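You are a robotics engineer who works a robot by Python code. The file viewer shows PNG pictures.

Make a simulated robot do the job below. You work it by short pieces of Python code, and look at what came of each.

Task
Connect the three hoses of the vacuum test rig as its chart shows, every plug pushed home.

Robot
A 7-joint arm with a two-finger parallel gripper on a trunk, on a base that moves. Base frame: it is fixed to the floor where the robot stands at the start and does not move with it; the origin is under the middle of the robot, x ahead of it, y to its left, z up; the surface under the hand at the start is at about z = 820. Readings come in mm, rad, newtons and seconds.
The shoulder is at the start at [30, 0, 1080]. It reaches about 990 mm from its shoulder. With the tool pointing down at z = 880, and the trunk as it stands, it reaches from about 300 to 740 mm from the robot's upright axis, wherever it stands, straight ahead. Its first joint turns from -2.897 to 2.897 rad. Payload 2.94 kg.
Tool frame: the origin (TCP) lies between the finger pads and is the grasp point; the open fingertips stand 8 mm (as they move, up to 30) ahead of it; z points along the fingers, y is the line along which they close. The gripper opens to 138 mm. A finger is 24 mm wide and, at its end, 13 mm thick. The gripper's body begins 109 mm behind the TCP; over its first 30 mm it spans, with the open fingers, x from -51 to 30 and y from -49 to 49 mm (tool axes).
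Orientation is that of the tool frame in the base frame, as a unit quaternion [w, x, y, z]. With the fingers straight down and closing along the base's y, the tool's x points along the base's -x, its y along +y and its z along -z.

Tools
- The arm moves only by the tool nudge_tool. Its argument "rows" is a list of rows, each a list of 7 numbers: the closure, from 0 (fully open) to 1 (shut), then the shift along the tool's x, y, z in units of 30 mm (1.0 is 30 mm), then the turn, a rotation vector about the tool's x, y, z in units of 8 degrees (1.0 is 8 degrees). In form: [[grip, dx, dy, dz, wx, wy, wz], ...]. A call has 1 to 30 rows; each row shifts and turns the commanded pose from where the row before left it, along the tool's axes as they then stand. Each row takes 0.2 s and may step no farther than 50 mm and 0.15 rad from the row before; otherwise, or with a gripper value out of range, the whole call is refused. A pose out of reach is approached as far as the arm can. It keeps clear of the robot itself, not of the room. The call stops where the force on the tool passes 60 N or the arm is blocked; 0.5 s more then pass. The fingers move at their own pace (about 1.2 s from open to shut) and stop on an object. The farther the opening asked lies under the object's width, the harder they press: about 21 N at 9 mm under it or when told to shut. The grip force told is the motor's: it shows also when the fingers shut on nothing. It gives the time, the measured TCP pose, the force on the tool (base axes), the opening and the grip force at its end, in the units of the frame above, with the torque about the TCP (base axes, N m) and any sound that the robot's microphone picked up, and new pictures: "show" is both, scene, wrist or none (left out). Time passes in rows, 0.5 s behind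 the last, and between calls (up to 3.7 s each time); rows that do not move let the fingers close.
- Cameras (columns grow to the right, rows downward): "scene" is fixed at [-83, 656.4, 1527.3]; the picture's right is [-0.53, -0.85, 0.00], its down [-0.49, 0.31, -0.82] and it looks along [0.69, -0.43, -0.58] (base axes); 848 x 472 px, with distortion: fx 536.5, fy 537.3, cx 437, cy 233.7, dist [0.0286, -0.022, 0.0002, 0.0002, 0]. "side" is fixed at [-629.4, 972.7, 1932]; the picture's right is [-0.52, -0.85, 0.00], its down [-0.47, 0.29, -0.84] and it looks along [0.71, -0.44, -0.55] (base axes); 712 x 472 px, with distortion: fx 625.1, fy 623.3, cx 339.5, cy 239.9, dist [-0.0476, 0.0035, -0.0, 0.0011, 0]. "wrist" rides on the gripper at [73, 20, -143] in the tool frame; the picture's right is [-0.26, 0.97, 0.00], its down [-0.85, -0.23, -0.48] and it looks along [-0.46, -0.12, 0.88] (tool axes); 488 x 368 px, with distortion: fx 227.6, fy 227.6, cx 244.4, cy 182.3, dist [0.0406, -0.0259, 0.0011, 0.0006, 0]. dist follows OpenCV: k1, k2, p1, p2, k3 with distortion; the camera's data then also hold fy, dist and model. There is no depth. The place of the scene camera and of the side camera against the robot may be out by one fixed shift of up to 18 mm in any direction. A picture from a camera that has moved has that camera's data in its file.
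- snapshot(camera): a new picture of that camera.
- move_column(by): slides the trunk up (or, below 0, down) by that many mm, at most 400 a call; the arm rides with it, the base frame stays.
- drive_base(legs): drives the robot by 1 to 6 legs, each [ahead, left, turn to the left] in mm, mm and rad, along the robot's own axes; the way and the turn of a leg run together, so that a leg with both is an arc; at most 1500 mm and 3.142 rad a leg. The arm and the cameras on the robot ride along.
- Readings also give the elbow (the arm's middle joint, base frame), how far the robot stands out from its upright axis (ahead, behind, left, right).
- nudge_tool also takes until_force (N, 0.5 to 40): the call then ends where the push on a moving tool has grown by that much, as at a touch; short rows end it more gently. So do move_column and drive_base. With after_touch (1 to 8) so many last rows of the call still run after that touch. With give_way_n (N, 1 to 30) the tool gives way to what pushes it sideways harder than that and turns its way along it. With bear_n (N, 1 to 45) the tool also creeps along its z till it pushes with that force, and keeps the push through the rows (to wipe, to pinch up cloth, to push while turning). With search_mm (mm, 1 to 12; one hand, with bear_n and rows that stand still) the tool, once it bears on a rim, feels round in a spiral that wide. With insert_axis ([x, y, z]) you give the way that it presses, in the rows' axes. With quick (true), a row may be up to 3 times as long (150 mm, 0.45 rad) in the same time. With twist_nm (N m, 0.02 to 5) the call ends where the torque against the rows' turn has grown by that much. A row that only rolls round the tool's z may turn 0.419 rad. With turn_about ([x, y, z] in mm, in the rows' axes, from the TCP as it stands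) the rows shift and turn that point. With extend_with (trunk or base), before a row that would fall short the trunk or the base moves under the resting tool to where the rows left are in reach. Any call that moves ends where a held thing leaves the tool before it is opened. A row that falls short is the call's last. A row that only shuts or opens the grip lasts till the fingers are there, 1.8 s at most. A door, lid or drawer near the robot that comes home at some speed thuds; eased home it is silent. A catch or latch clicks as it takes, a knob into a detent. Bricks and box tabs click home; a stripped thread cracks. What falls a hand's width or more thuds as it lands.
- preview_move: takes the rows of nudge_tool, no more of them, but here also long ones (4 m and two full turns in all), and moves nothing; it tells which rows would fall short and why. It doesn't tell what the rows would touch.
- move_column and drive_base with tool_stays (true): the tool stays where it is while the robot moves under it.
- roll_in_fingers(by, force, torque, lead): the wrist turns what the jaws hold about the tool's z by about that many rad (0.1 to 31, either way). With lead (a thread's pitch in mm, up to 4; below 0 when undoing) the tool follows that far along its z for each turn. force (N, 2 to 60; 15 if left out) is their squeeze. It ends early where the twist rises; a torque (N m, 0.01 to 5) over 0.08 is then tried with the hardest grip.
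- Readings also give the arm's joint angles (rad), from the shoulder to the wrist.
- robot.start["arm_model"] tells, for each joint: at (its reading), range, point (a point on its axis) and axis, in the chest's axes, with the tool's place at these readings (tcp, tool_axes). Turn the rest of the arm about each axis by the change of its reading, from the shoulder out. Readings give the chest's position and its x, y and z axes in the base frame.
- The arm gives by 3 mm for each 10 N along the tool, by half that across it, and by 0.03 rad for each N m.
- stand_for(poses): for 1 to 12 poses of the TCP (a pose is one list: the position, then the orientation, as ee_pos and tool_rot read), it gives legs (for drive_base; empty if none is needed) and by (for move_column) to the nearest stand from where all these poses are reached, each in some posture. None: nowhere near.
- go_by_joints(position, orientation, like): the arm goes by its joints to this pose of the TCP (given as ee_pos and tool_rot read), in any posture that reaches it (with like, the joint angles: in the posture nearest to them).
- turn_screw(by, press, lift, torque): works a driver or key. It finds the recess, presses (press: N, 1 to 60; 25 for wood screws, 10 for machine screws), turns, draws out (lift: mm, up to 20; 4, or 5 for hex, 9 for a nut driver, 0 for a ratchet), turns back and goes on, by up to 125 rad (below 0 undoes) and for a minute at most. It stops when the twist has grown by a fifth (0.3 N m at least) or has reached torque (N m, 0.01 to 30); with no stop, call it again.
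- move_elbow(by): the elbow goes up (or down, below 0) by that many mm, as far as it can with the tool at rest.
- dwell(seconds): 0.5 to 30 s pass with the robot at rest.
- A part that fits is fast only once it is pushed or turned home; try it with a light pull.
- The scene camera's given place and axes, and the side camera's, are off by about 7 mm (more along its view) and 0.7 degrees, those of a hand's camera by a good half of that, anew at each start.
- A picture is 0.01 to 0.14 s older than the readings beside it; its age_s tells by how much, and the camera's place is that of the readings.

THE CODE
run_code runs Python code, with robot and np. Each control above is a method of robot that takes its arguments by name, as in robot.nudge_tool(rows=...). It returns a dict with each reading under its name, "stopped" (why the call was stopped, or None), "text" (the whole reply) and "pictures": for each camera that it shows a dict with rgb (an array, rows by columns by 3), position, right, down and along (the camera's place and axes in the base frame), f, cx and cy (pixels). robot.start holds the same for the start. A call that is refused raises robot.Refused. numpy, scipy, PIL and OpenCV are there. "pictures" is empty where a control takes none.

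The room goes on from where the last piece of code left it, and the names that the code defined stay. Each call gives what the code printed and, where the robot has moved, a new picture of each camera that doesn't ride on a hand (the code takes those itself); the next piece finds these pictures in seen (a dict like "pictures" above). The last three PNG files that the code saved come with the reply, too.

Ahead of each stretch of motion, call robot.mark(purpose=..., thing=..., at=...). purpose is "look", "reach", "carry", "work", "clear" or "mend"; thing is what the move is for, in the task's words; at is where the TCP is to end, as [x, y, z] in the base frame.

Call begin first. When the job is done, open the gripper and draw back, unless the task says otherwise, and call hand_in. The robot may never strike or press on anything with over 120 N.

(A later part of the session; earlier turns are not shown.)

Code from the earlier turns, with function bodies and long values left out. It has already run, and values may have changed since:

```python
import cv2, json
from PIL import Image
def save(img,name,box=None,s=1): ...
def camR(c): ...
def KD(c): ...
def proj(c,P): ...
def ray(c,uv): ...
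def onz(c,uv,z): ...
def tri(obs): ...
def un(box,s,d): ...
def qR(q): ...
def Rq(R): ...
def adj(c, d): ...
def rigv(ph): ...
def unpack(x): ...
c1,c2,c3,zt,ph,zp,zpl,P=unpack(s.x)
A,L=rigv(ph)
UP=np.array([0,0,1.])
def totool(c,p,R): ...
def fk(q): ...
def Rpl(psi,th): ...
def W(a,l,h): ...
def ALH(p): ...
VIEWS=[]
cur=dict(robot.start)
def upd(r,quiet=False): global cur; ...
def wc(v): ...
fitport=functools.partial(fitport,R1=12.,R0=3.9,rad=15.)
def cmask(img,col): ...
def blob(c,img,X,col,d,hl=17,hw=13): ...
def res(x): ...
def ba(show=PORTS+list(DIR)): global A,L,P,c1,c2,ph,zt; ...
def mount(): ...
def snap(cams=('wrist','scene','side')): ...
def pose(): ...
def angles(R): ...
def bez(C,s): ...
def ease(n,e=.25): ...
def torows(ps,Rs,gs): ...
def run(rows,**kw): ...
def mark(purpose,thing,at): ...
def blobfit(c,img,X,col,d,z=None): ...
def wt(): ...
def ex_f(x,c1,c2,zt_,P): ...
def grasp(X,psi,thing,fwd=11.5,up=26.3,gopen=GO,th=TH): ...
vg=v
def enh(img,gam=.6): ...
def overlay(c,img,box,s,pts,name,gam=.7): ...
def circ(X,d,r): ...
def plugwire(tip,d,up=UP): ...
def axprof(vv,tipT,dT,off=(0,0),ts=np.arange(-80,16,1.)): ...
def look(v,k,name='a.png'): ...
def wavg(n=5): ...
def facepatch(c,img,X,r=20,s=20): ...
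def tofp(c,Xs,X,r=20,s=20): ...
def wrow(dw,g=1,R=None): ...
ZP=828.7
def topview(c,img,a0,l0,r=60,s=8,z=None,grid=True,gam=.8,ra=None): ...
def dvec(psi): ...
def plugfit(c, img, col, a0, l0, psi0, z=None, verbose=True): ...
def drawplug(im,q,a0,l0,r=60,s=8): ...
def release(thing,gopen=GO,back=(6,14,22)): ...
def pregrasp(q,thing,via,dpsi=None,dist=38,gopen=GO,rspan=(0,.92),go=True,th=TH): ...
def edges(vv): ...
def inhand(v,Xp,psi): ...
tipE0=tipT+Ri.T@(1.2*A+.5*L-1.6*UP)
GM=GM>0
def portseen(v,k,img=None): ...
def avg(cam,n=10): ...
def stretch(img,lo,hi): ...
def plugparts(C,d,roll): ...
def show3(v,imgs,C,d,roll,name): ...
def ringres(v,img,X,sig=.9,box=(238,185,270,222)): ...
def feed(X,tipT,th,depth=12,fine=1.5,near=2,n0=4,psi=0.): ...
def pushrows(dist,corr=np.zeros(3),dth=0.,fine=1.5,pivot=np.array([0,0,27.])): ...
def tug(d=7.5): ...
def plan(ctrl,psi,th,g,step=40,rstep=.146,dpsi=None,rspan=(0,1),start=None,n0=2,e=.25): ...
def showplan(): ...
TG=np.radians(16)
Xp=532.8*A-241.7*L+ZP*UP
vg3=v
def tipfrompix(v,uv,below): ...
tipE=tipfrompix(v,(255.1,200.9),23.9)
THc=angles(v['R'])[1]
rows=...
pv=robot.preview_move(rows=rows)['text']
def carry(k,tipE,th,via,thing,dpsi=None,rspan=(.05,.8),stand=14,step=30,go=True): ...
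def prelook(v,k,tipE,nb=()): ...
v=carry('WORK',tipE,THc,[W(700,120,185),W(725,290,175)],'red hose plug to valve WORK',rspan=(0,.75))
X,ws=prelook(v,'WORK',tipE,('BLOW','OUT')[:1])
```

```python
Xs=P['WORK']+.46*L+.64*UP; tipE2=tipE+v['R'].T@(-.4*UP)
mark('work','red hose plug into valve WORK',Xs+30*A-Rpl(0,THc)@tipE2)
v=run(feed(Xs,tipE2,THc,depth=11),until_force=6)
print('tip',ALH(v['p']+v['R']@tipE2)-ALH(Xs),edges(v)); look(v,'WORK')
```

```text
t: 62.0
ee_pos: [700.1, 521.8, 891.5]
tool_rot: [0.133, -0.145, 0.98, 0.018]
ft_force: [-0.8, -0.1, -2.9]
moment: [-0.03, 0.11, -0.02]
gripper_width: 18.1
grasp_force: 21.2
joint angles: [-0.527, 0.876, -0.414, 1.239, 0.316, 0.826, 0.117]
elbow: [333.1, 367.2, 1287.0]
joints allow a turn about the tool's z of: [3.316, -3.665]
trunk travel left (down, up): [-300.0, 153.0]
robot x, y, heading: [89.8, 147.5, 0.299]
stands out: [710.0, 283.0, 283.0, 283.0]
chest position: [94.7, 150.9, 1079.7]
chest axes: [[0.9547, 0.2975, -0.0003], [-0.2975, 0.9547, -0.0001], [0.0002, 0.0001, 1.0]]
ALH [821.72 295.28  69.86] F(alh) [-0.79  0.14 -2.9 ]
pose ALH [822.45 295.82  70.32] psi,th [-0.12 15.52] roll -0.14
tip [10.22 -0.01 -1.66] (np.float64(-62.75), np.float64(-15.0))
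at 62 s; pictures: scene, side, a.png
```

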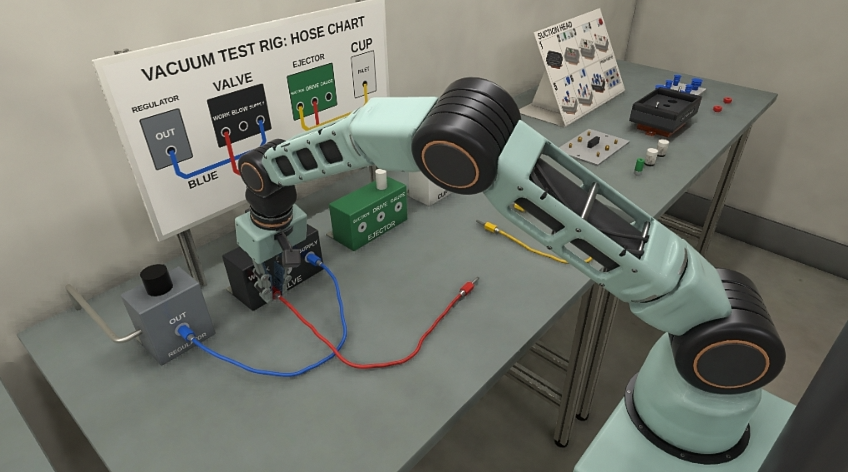

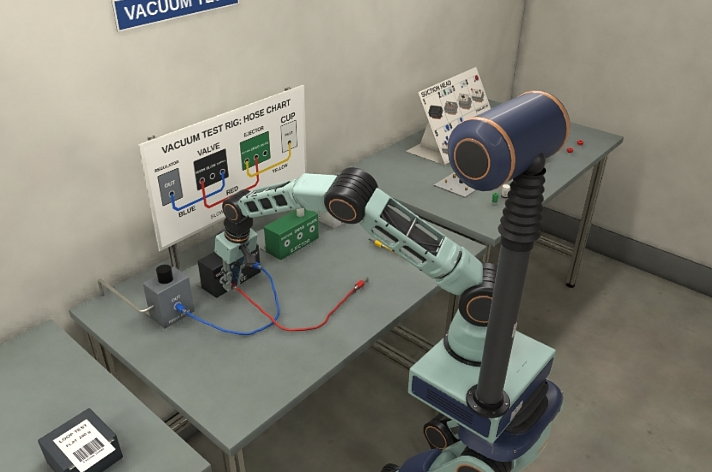

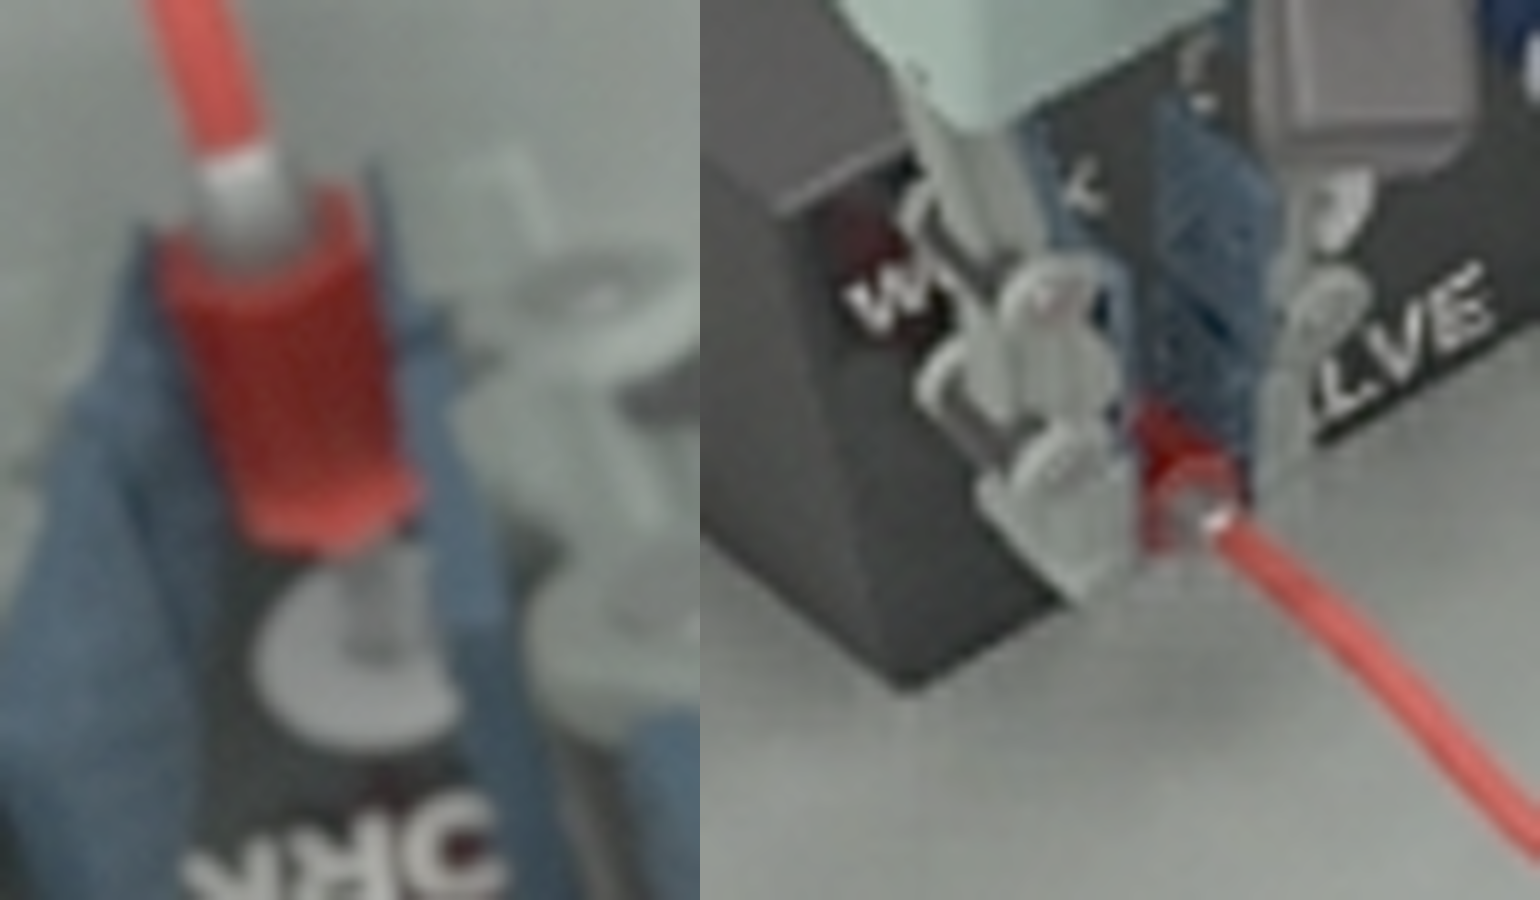

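```python
def home(k,Xs,tipE2,extra=6):
    v=VIEWS[-1]; dep=(v['p']+v['R']@tipE2-Xs)@A; f=np.array(cur['ft_force']); corr=np.clip((f@L)*.2,-.8,.8)*L+np.clip(f[2]*.25,-1,1)*UP
    rows,an=pushrows(30+extra-dep,corr,0,fine=1.8); v=run(rows,until_force=15); snap_='snap' in cur['text']
    print('tip',ALH(v['p']+v['R']@tipE2)-ALH(Xs),edges(v),'SNAP' if snap_ else 'no snap'); look(v,k)
    if snap_:
        fa=-np.dot(cur['ft_force'],A); v=tug(float(np.clip(fa/2.0,0,9)+2.2)); look(v,k,'b.png')
    return v
v=home('WORK',Xs,tipE2)
```

```text
t: 65.3
ee_pos: [721.2, 529.4, 892.9]
tool_rot: [0.13, -0.146, 0.981, 0.018]
ft_force: [-9.9, -4.2, -2.3]
moment: [-0.1, 0.25, -0.02]
gripper_width: 18.1
grasp_force: 21.5
joint angles: [-0.487, 0.946, -0.405, 1.1, 0.319, 0.899, 0.122]
elbow: [351.1, 369.2, 1265.0]
joints allow a turn about the tool's z of: [3.142, -3.665]
trunk travel left (down, up): [-300.0, 153.0]
robot x, y, heading: [89.7, 147.5, 0.299]
stands out: [731.0, 283.0, 283.0, 283.0]
chest position: [94.0, 150.6, 1079.6]
chest axes: [[0.9547, 0.2976, 0.0006], [-0.2976, 0.9547, 0.0], [-0.0006, -0.0002, 1.0]]
heard: snap
ALH [844.12 296.41  71.26] F(alh) [-10.69  -1.13  -2.3 ]
pose ALH [846.14 296.25  70.8 ] psi,th [-0.14 15.16] roll -0.16
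tip [33.75  0.4  -1.52] (np.float64(-62.5), np.float64(-15.5)) SNAP
t: 66.4
ee_pos: [721.7, 528.0, 891.4]
tool_rot: [0.139, -0.145, 0.979, 0.019]
ft_force: [4.4, 1.5, -1.5]
mean force: [4.68, 1.03, -3.16]
moment: [0.0, 0.07, 0.01]
gripper_width: 18.1
grasp_force: 20.8
joint angles: [-0.496, 0.929, -0.405, 1.138, 0.318, 0.862, 0.119]
elbow: [346.5, 369.5, 1269.2]
joints allow a turn about the tool's z of: [3.142, -3.665]
trunk travel left (down, up): [-300.0, 153.0]
robot x, y, heading: [89.8, 147.5, 0.299]
stands out: [731.0, 283.0, 283.0, 283.0]
chest position: [95.4, 150.8, 1079.5]
chest axes: [[0.9547, 0.2975, -0.0008], [-0.2975, 0.9547, -0.0001], [0.0008, 0.0003, 1.0]]
ALH [844.19 294.92  69.76] F(alh) [ 4.65  0.15 -1.5 ]
pose ALH [845.05 295.83  71.39] psi,th [-0.01 15.96] roll -0.1
moved [-1.09 -0.42  0.6 ] mean force along a 4.777099343799772
at 66 s; pictures: scene, side, a.png, b.png
```

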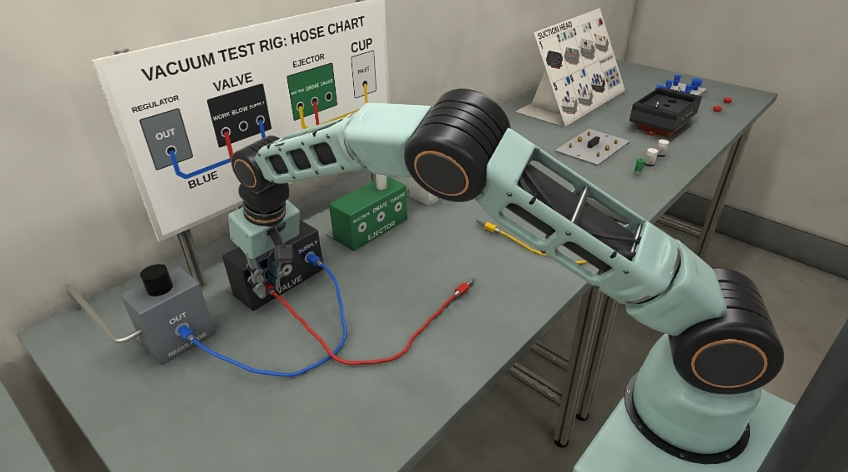

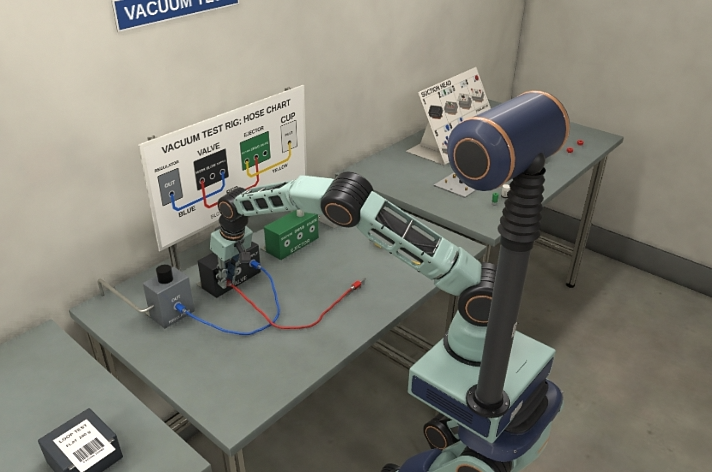

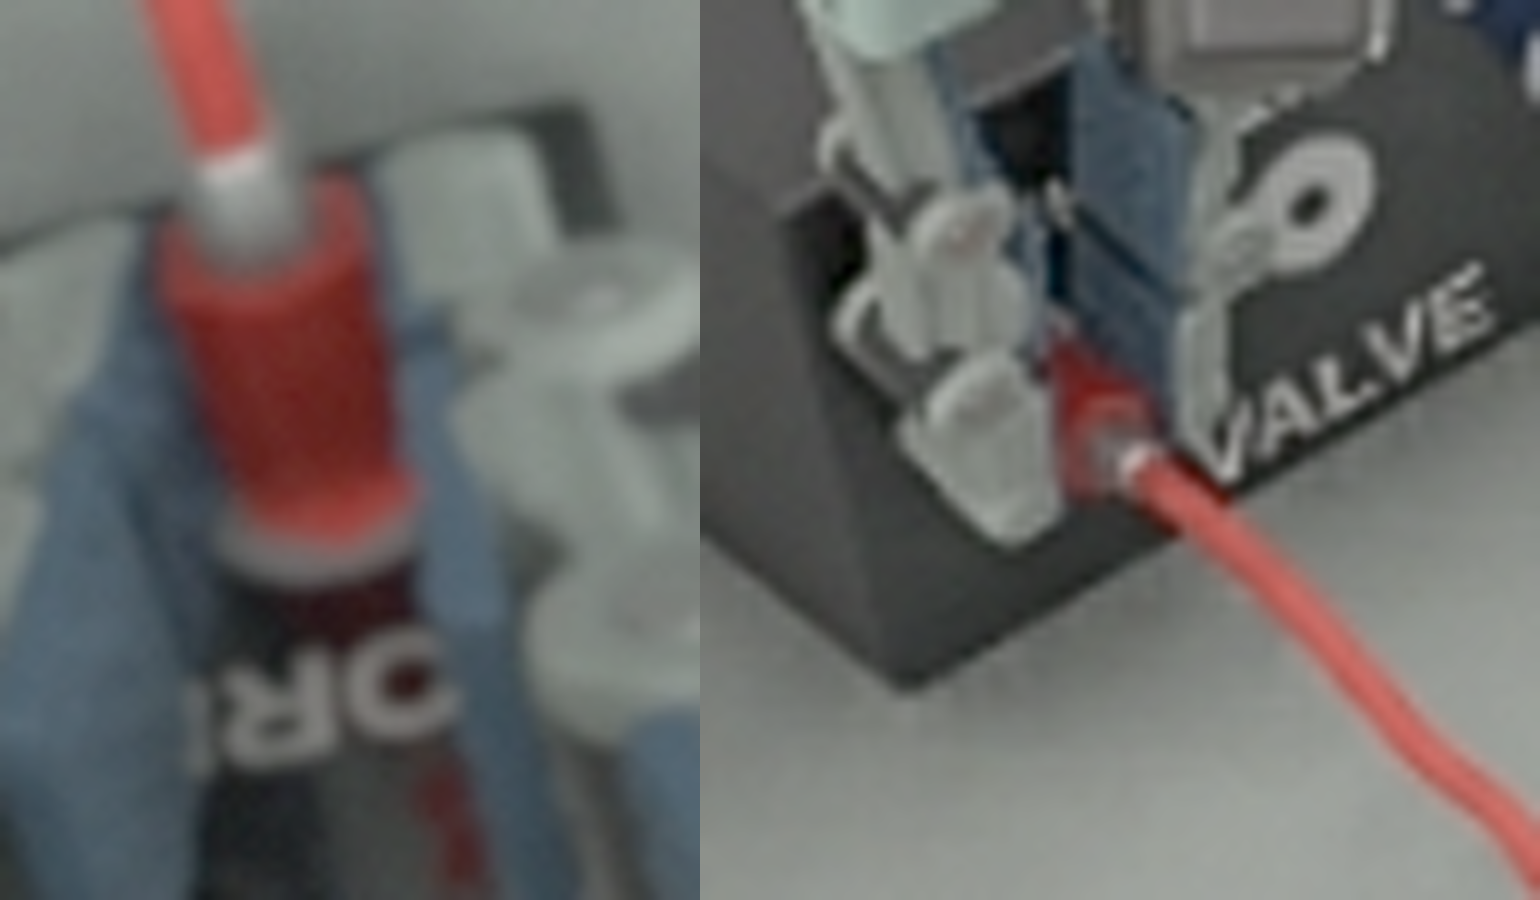

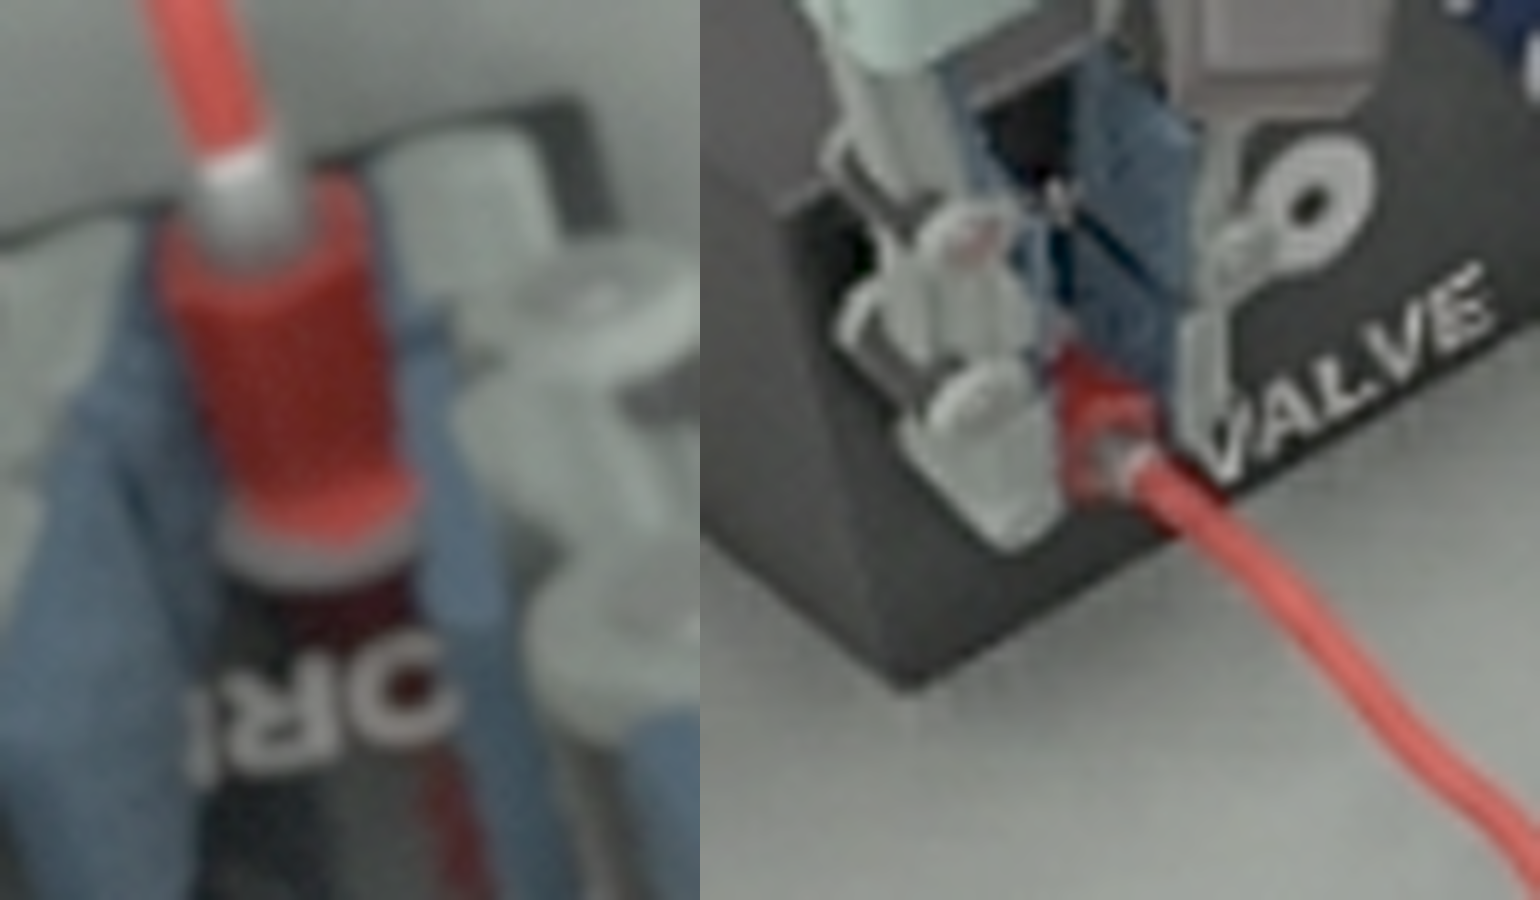

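```python
v=release('red hose plug in valve WORK')
X=ALH(onz(c1,(463,289),ZP)[0]); print(X)
q=plugfit(c1,v['scene']['rgb'],'r',X[0],X[1],np.radians(-70)); q_=plugfit(c2,v['side']['rgb'],'r',q[0],q[1],np.radians(q[2]))
Image.fromarray(np.hstack([drawplug(topview(c1,v['scene']['rgb'],q[0],q[1],s=6),q,q[0],q[1],s=6),drawplug(topview(c2,v['side']['rgb'],q[0],q[1],s=6),q,q[0],q[1],s=6)])).save('a.png')
save(v['scene']['rgb'],'b.png',(420,260,500,330),10)
save(enh(v['wrist']['rgb']),'c.png',(190,100,310,220),6)
```

```text
t: 69.0
ee_pos: [702.8, 523.6, 932.7]
tool_rot: [0.139, -0.145, 0.979, 0.019]
ft_force: [1.2, -0.4, -0.1]
moment: [-0.05, 0.0, -0.02]
gripper_width: 41.1
grasp_force: 0.1
joint angles: [-0.525, 0.831, -0.421, 1.199, 0.293, 0.901, 0.129]
elbow: [326.5, 360.3, 1301.0]
joints allow a turn about the tool's z of: [3.142, -3.665]
trunk travel left (down, up): [-300.0, 153.0]
robot x, y, heading: [89.7, 147.5, 0.299]
stands out: [713.0, 283.0, 283.0, 283.0]
chest position: [93.9, 149.3, 1079.2]
chest axes: [[0.9547, 0.2976, -0.0001], [-0.2976, 0.9547, 0.0], [0.0001, 0.0, 1.0]]
ALH [824.83 296.22 111.06] F(alh) [ 1.03 -0.73 -0.1 ]
pose ALH [826.05 296.37 112.47] psi,th [-0.07 15.95] roll 0.0
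[604.01  23.45   7.06]
r a,l,psi [607.03  23.77 -87.22] err 15.2
r a,l,psi [607.41  21.91 -86.48] err 5.6
at 69 s; pictures: scene, side, a.png, b.png, c.png
```

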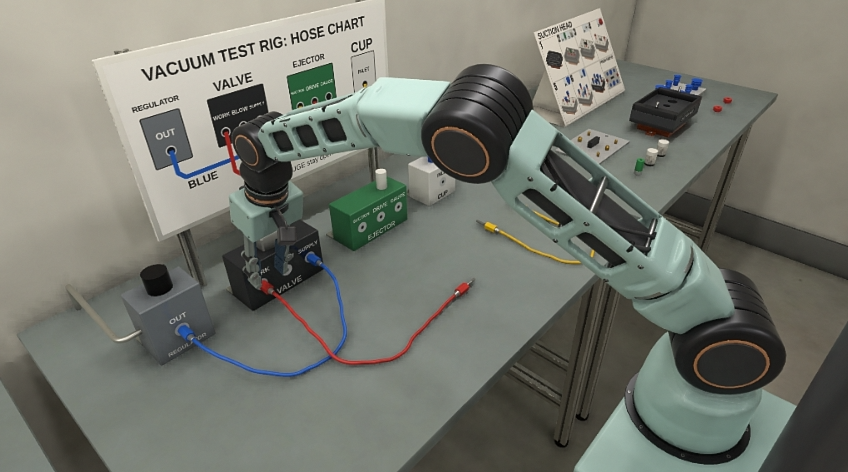

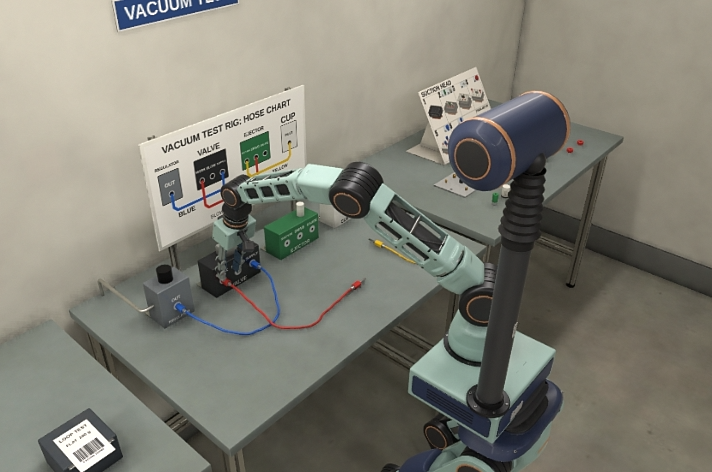

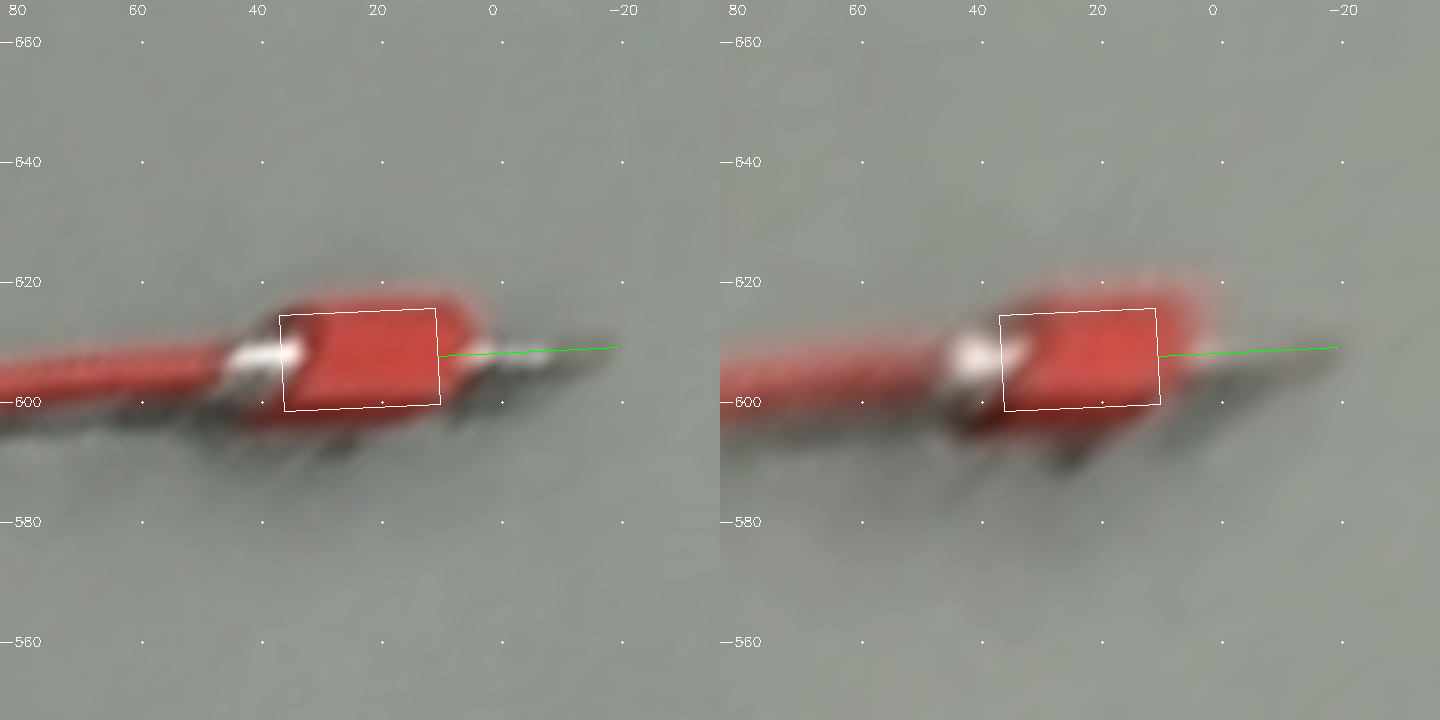

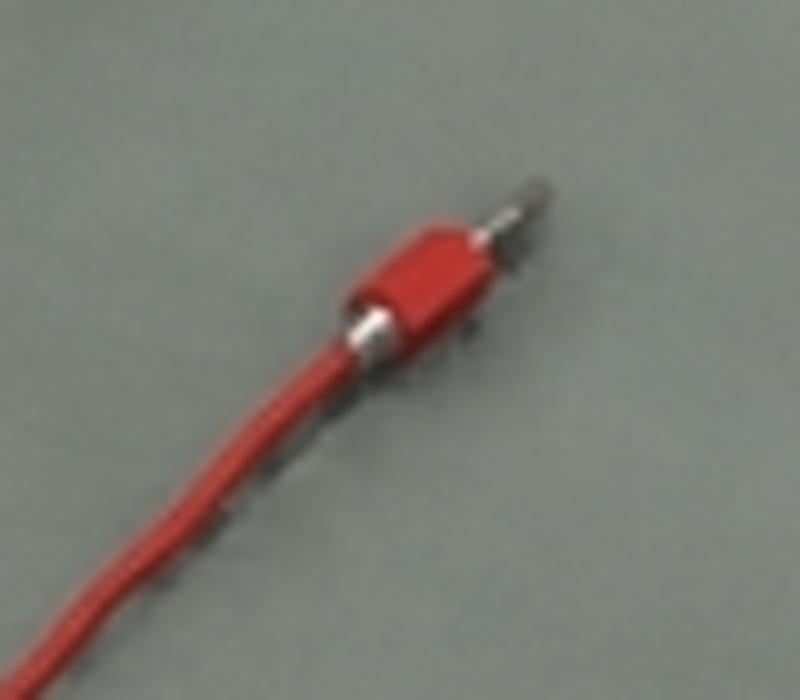

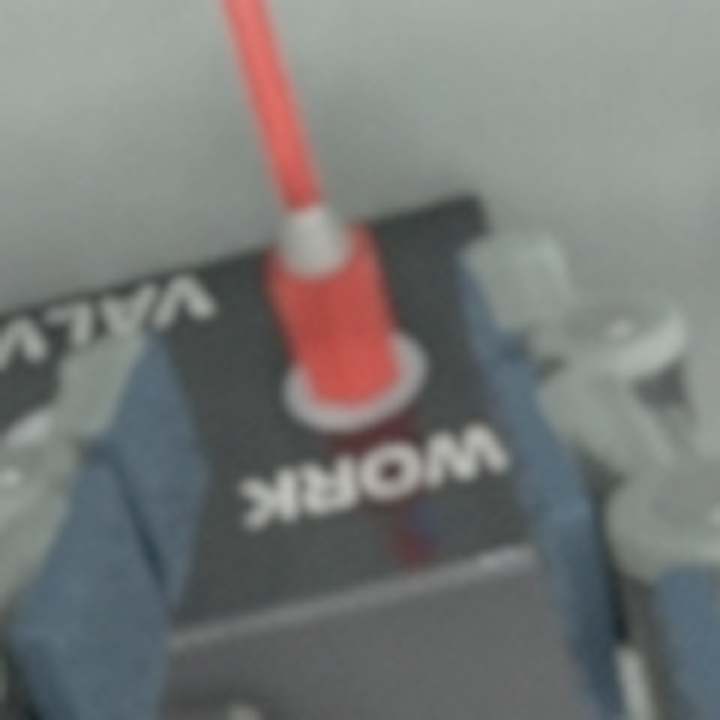

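```python
p,R=pose(); qr1=[605.5,23.5,-88]
v=pregrasp(qr1,'second red hose plug',[p-R[:,2]*45-40*A-25*L],th=TG)
save(v['wrist']['rgb'],'a.png',None,2)
qw=plugfit(wc(v),v['wrist']['rgb'],'r',qr1[0],qr1[1],np.radians(qr1[2]))
Image.fromarray(drawplug(topview(wc(v),v['wrist']['rgb'],qw[0],qw[1],s=6),qw,qw[0],qw[1],s=6)).save('c.png')
```

```text
13 every row is in reach
t: 72.0
ee_pos: [565.1, 218.7, 891.5]
tool_rot: [0.113, 0.574, 0.807, -0.082]
ft_force: [0.4, 0.0, 0.3]
moment: [-0.01, -0.01, 0.01]
gripper_width: 41.1
grasp_force: 0.0
joint angles: [-0.754, 0.644, -0.955, 1.988, 0.351, 0.745, 1.196]
elbow: [260.6, 345.9, 1356.2]
joints allow a turn about the tool's z of: [2.443, -5.411]
trunk travel left (down, up): [-300.0, 153.0]
robot x, y, heading: [89.7, 147.5, 0.299]
stands out: [519.0, 283.0, 283.0, 283.0]
chest position: [93.7, 149.3, 1079.7]
chest axes: [[0.9547, 0.2976, 0.0001], [-0.2976, 0.9547, 0.0], [-0.0001, 0.0, 1.0]]
ALH [604.3   44.64  69.86] F(alh) [ 0.38 -0.12  0.3 ]
pose ALH [605.2   45.17  69.95] psi,th [-87.92  16.  ] roll -0.04
r a,l,psi [605.7   22.81 -88.66] err 62.2
at 72 s; pictures: scene, side, a.png, c.png
```

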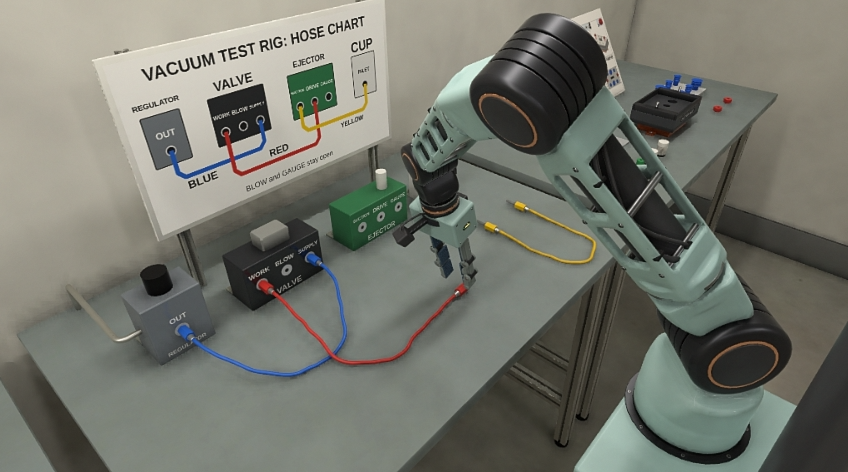

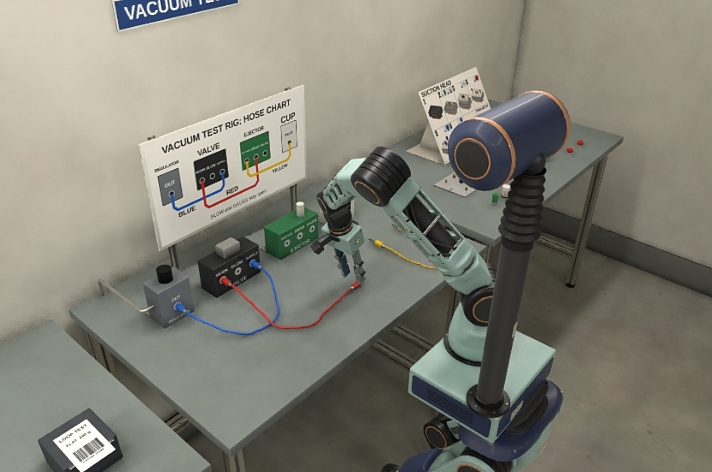

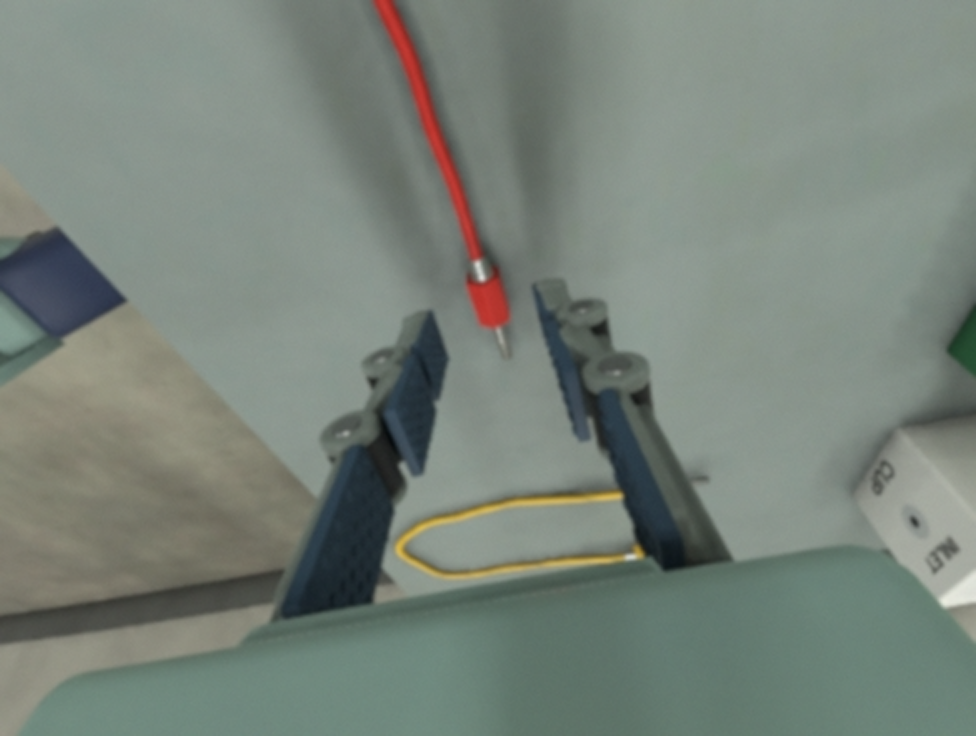

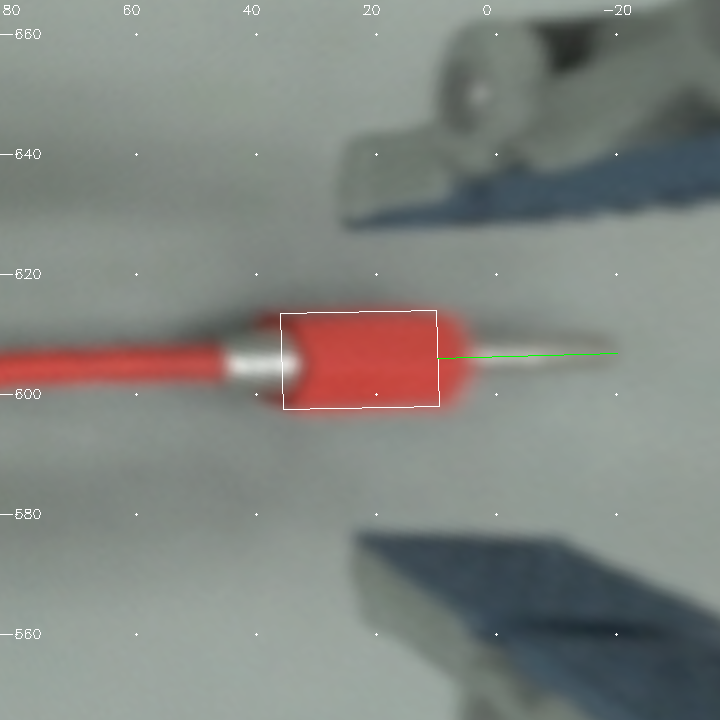

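```python
Xp=qw[0]*A+qw[1]*L+ZP*UP
v=grasp(Xp,np.radians(qw[2]),'second red hose plug',fwd=12.3,up=24.4,th=TG); vg4=v
print(edges(v),edges(vg3)); save(np.hstack([enh(vv['wrist']['rgb'],.7)[130:220,215:285] for vv in(vg3,v)]),'a.png',None,9)
```

```text
target [605.42  35.11  31.46] 5
t: 73.7
ee_pos: [570.3, 207.7, 851.5]
tool_rot: [0.111, 0.581, 0.802, -0.085]
ft_force: [0.3, -0.1, -0.5]
mean force: [0.05, 0.05, -0.06]
moment: [-0.03, -0.01, -0.03]
gripper_width: 18.0
grasp_force: 21.1
joint angles: [-0.672, 0.712, -0.878, 1.997, 0.41, 0.665, 1.162]
elbow: [287.1, 351.2, 1339.2]
joints allow a turn about the tool's z of: [2.443, -5.411]
trunk travel left (down, up): [-300.0, 153.0]
robot x, y, heading: [89.7, 147.5, 0.299]
stands out: [522.0, 283.0, 283.0, 283.0]
chest position: [93.9, 149.3, 1079.6]
chest axes: [[0.9547, 0.2976, 0.0], [-0.2976, 0.9547, 0.0], [0.0, 0.0, 1.0]]
ALH [606.07  32.6   29.86] F(alh) [ 0.26 -0.18 -0.5 ]
pose ALH [605.62  34.31  29.94] psi,th [-88.79  16.09] roll -0.34
(np.float64(-63.0), np.float64(-18.0)) (np.float64(-63.0), np.float64(-16.0))
at 74 s; pictures: scene, side, a.png
```

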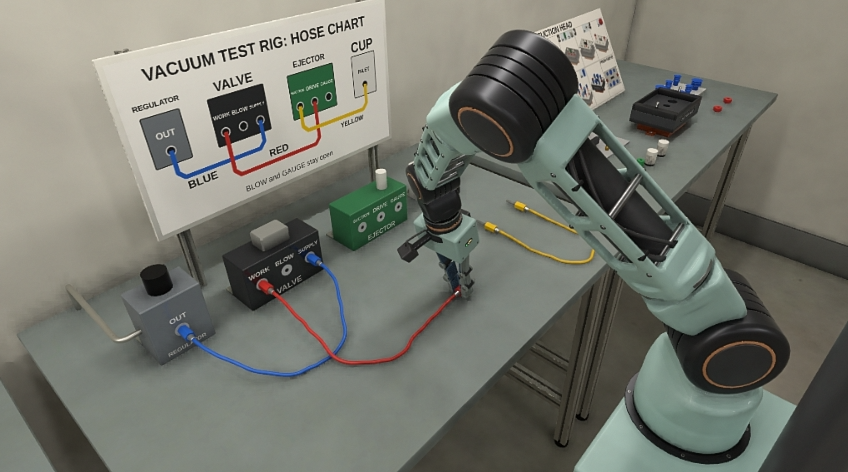

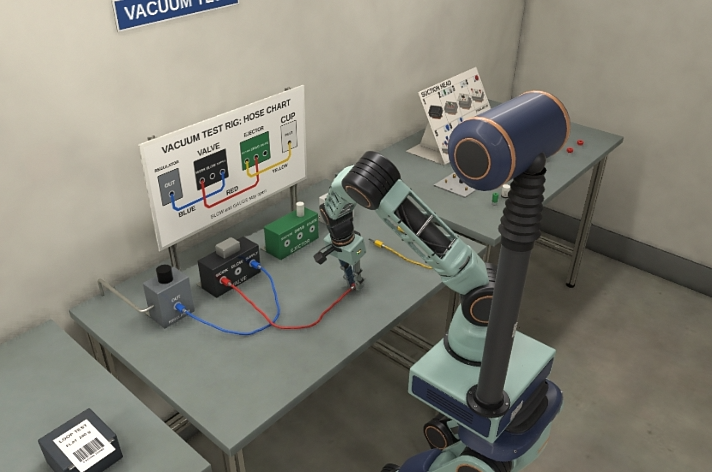

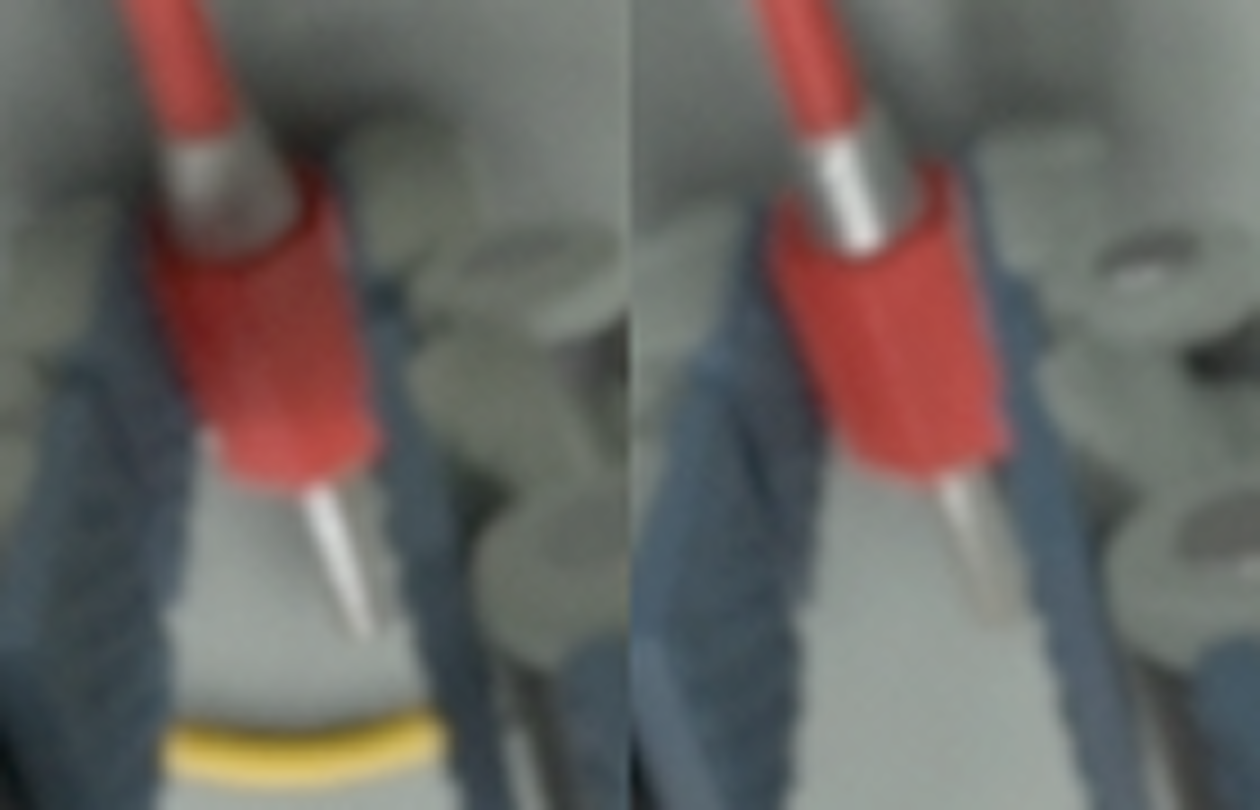

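```python
THc=angles(v['R'])[1]
def tipOf(fwd,below,th,lat=.25): return Rpl(0,th).T@(fwd*A+lat*L-below*UP)
tipE=tipOf(51.2,24.9,THc); p,R=pose()
v=carry('DRIVE',tipE,THc,[p+60*UP],'red hose plug to ejector DRIVE',rspan=(.1,.85),stand=15,step=22)
def prelook(v,k,tipE,ymin=205):
    ws=avg('wrist',6); GMk=GM.copy(); GMk[:ymin]=False
    uv,p_,e=fitport(wc(v),ws,P[k],rad=14.5,mask=GMk); print('own',p_,e)
    X=P[k]+p_[0]*L+p_[1]*UP
    im,im2=facepatch(wc(v),ws,X,r=22,s=15); tp=v['p']+v['R']@tipE
    cv2.polylines(im2,[tofp(wc(v),circ(tp,A,3),X,r=22,s=15).astype(np.int32)],False,(255,0,0),1)
    Image.fromarray(np.hstack([im,im2])).save('a.png'); print('tip-port',ALH(tp)-ALH(X),'edges',edges(v)); return X,ws
Xs,ws=prelook(v,'DRIVE',tipE)
save(np.hstack([enh(vv,.7)[130:220,215:285] for vv in(vg4['wrist']['rgb'],ws)]),'b.png',None,9)
save(v['wrist']['rgb'],'c.png',None,2)
```

```text
16 every row is in reach
t: 77.4
ee_pos: [768.1, 222.0, 894.1]
tool_rot: [0.143, -0.145, 0.979, 0.022]
ft_force: [-0.2, -0.7, 0.1]
moment: [0.04, 0.05, -0.02]
gripper_width: 18.0
grasp_force: 20.7
joint angles: [0.093, 0.738, -0.209, 1.45, 0.318, 0.703, -0.438]
elbow: [383.6, 206.9, 1324.8]
joints allow a turn about the tool's z of: [3.84, -3.316]
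trunk travel left (down, up): [-300.0, 153.0]
robot x, y, heading: [89.7, 147.5, 0.299]
stands out: [685.0, 283.0, 283.0, 283.0]
chest position: [93.8, 149.3, 1079.7]
chest axes: [[0.9547, 0.2976, 0.0], [-0.2976, 0.9547, 0.0], [0.0, 0.0, 1.0]]
ALH [799.46 -11.33  72.46] F(alh) [-0.4  -0.61  0.1 ]
pose ALH [799.21  -9.22  72.18] psi,th [ 0.   16.61] roll 0.09
own [-3.57  4.49  6.64] 0.5900606534300389
tip-port [-16.19   4.48  -3.56] edges (np.float64(-62.75), np.float64(-16.75))
at 78 s; pictures: scene, side, a.png, b.png, c.png
```

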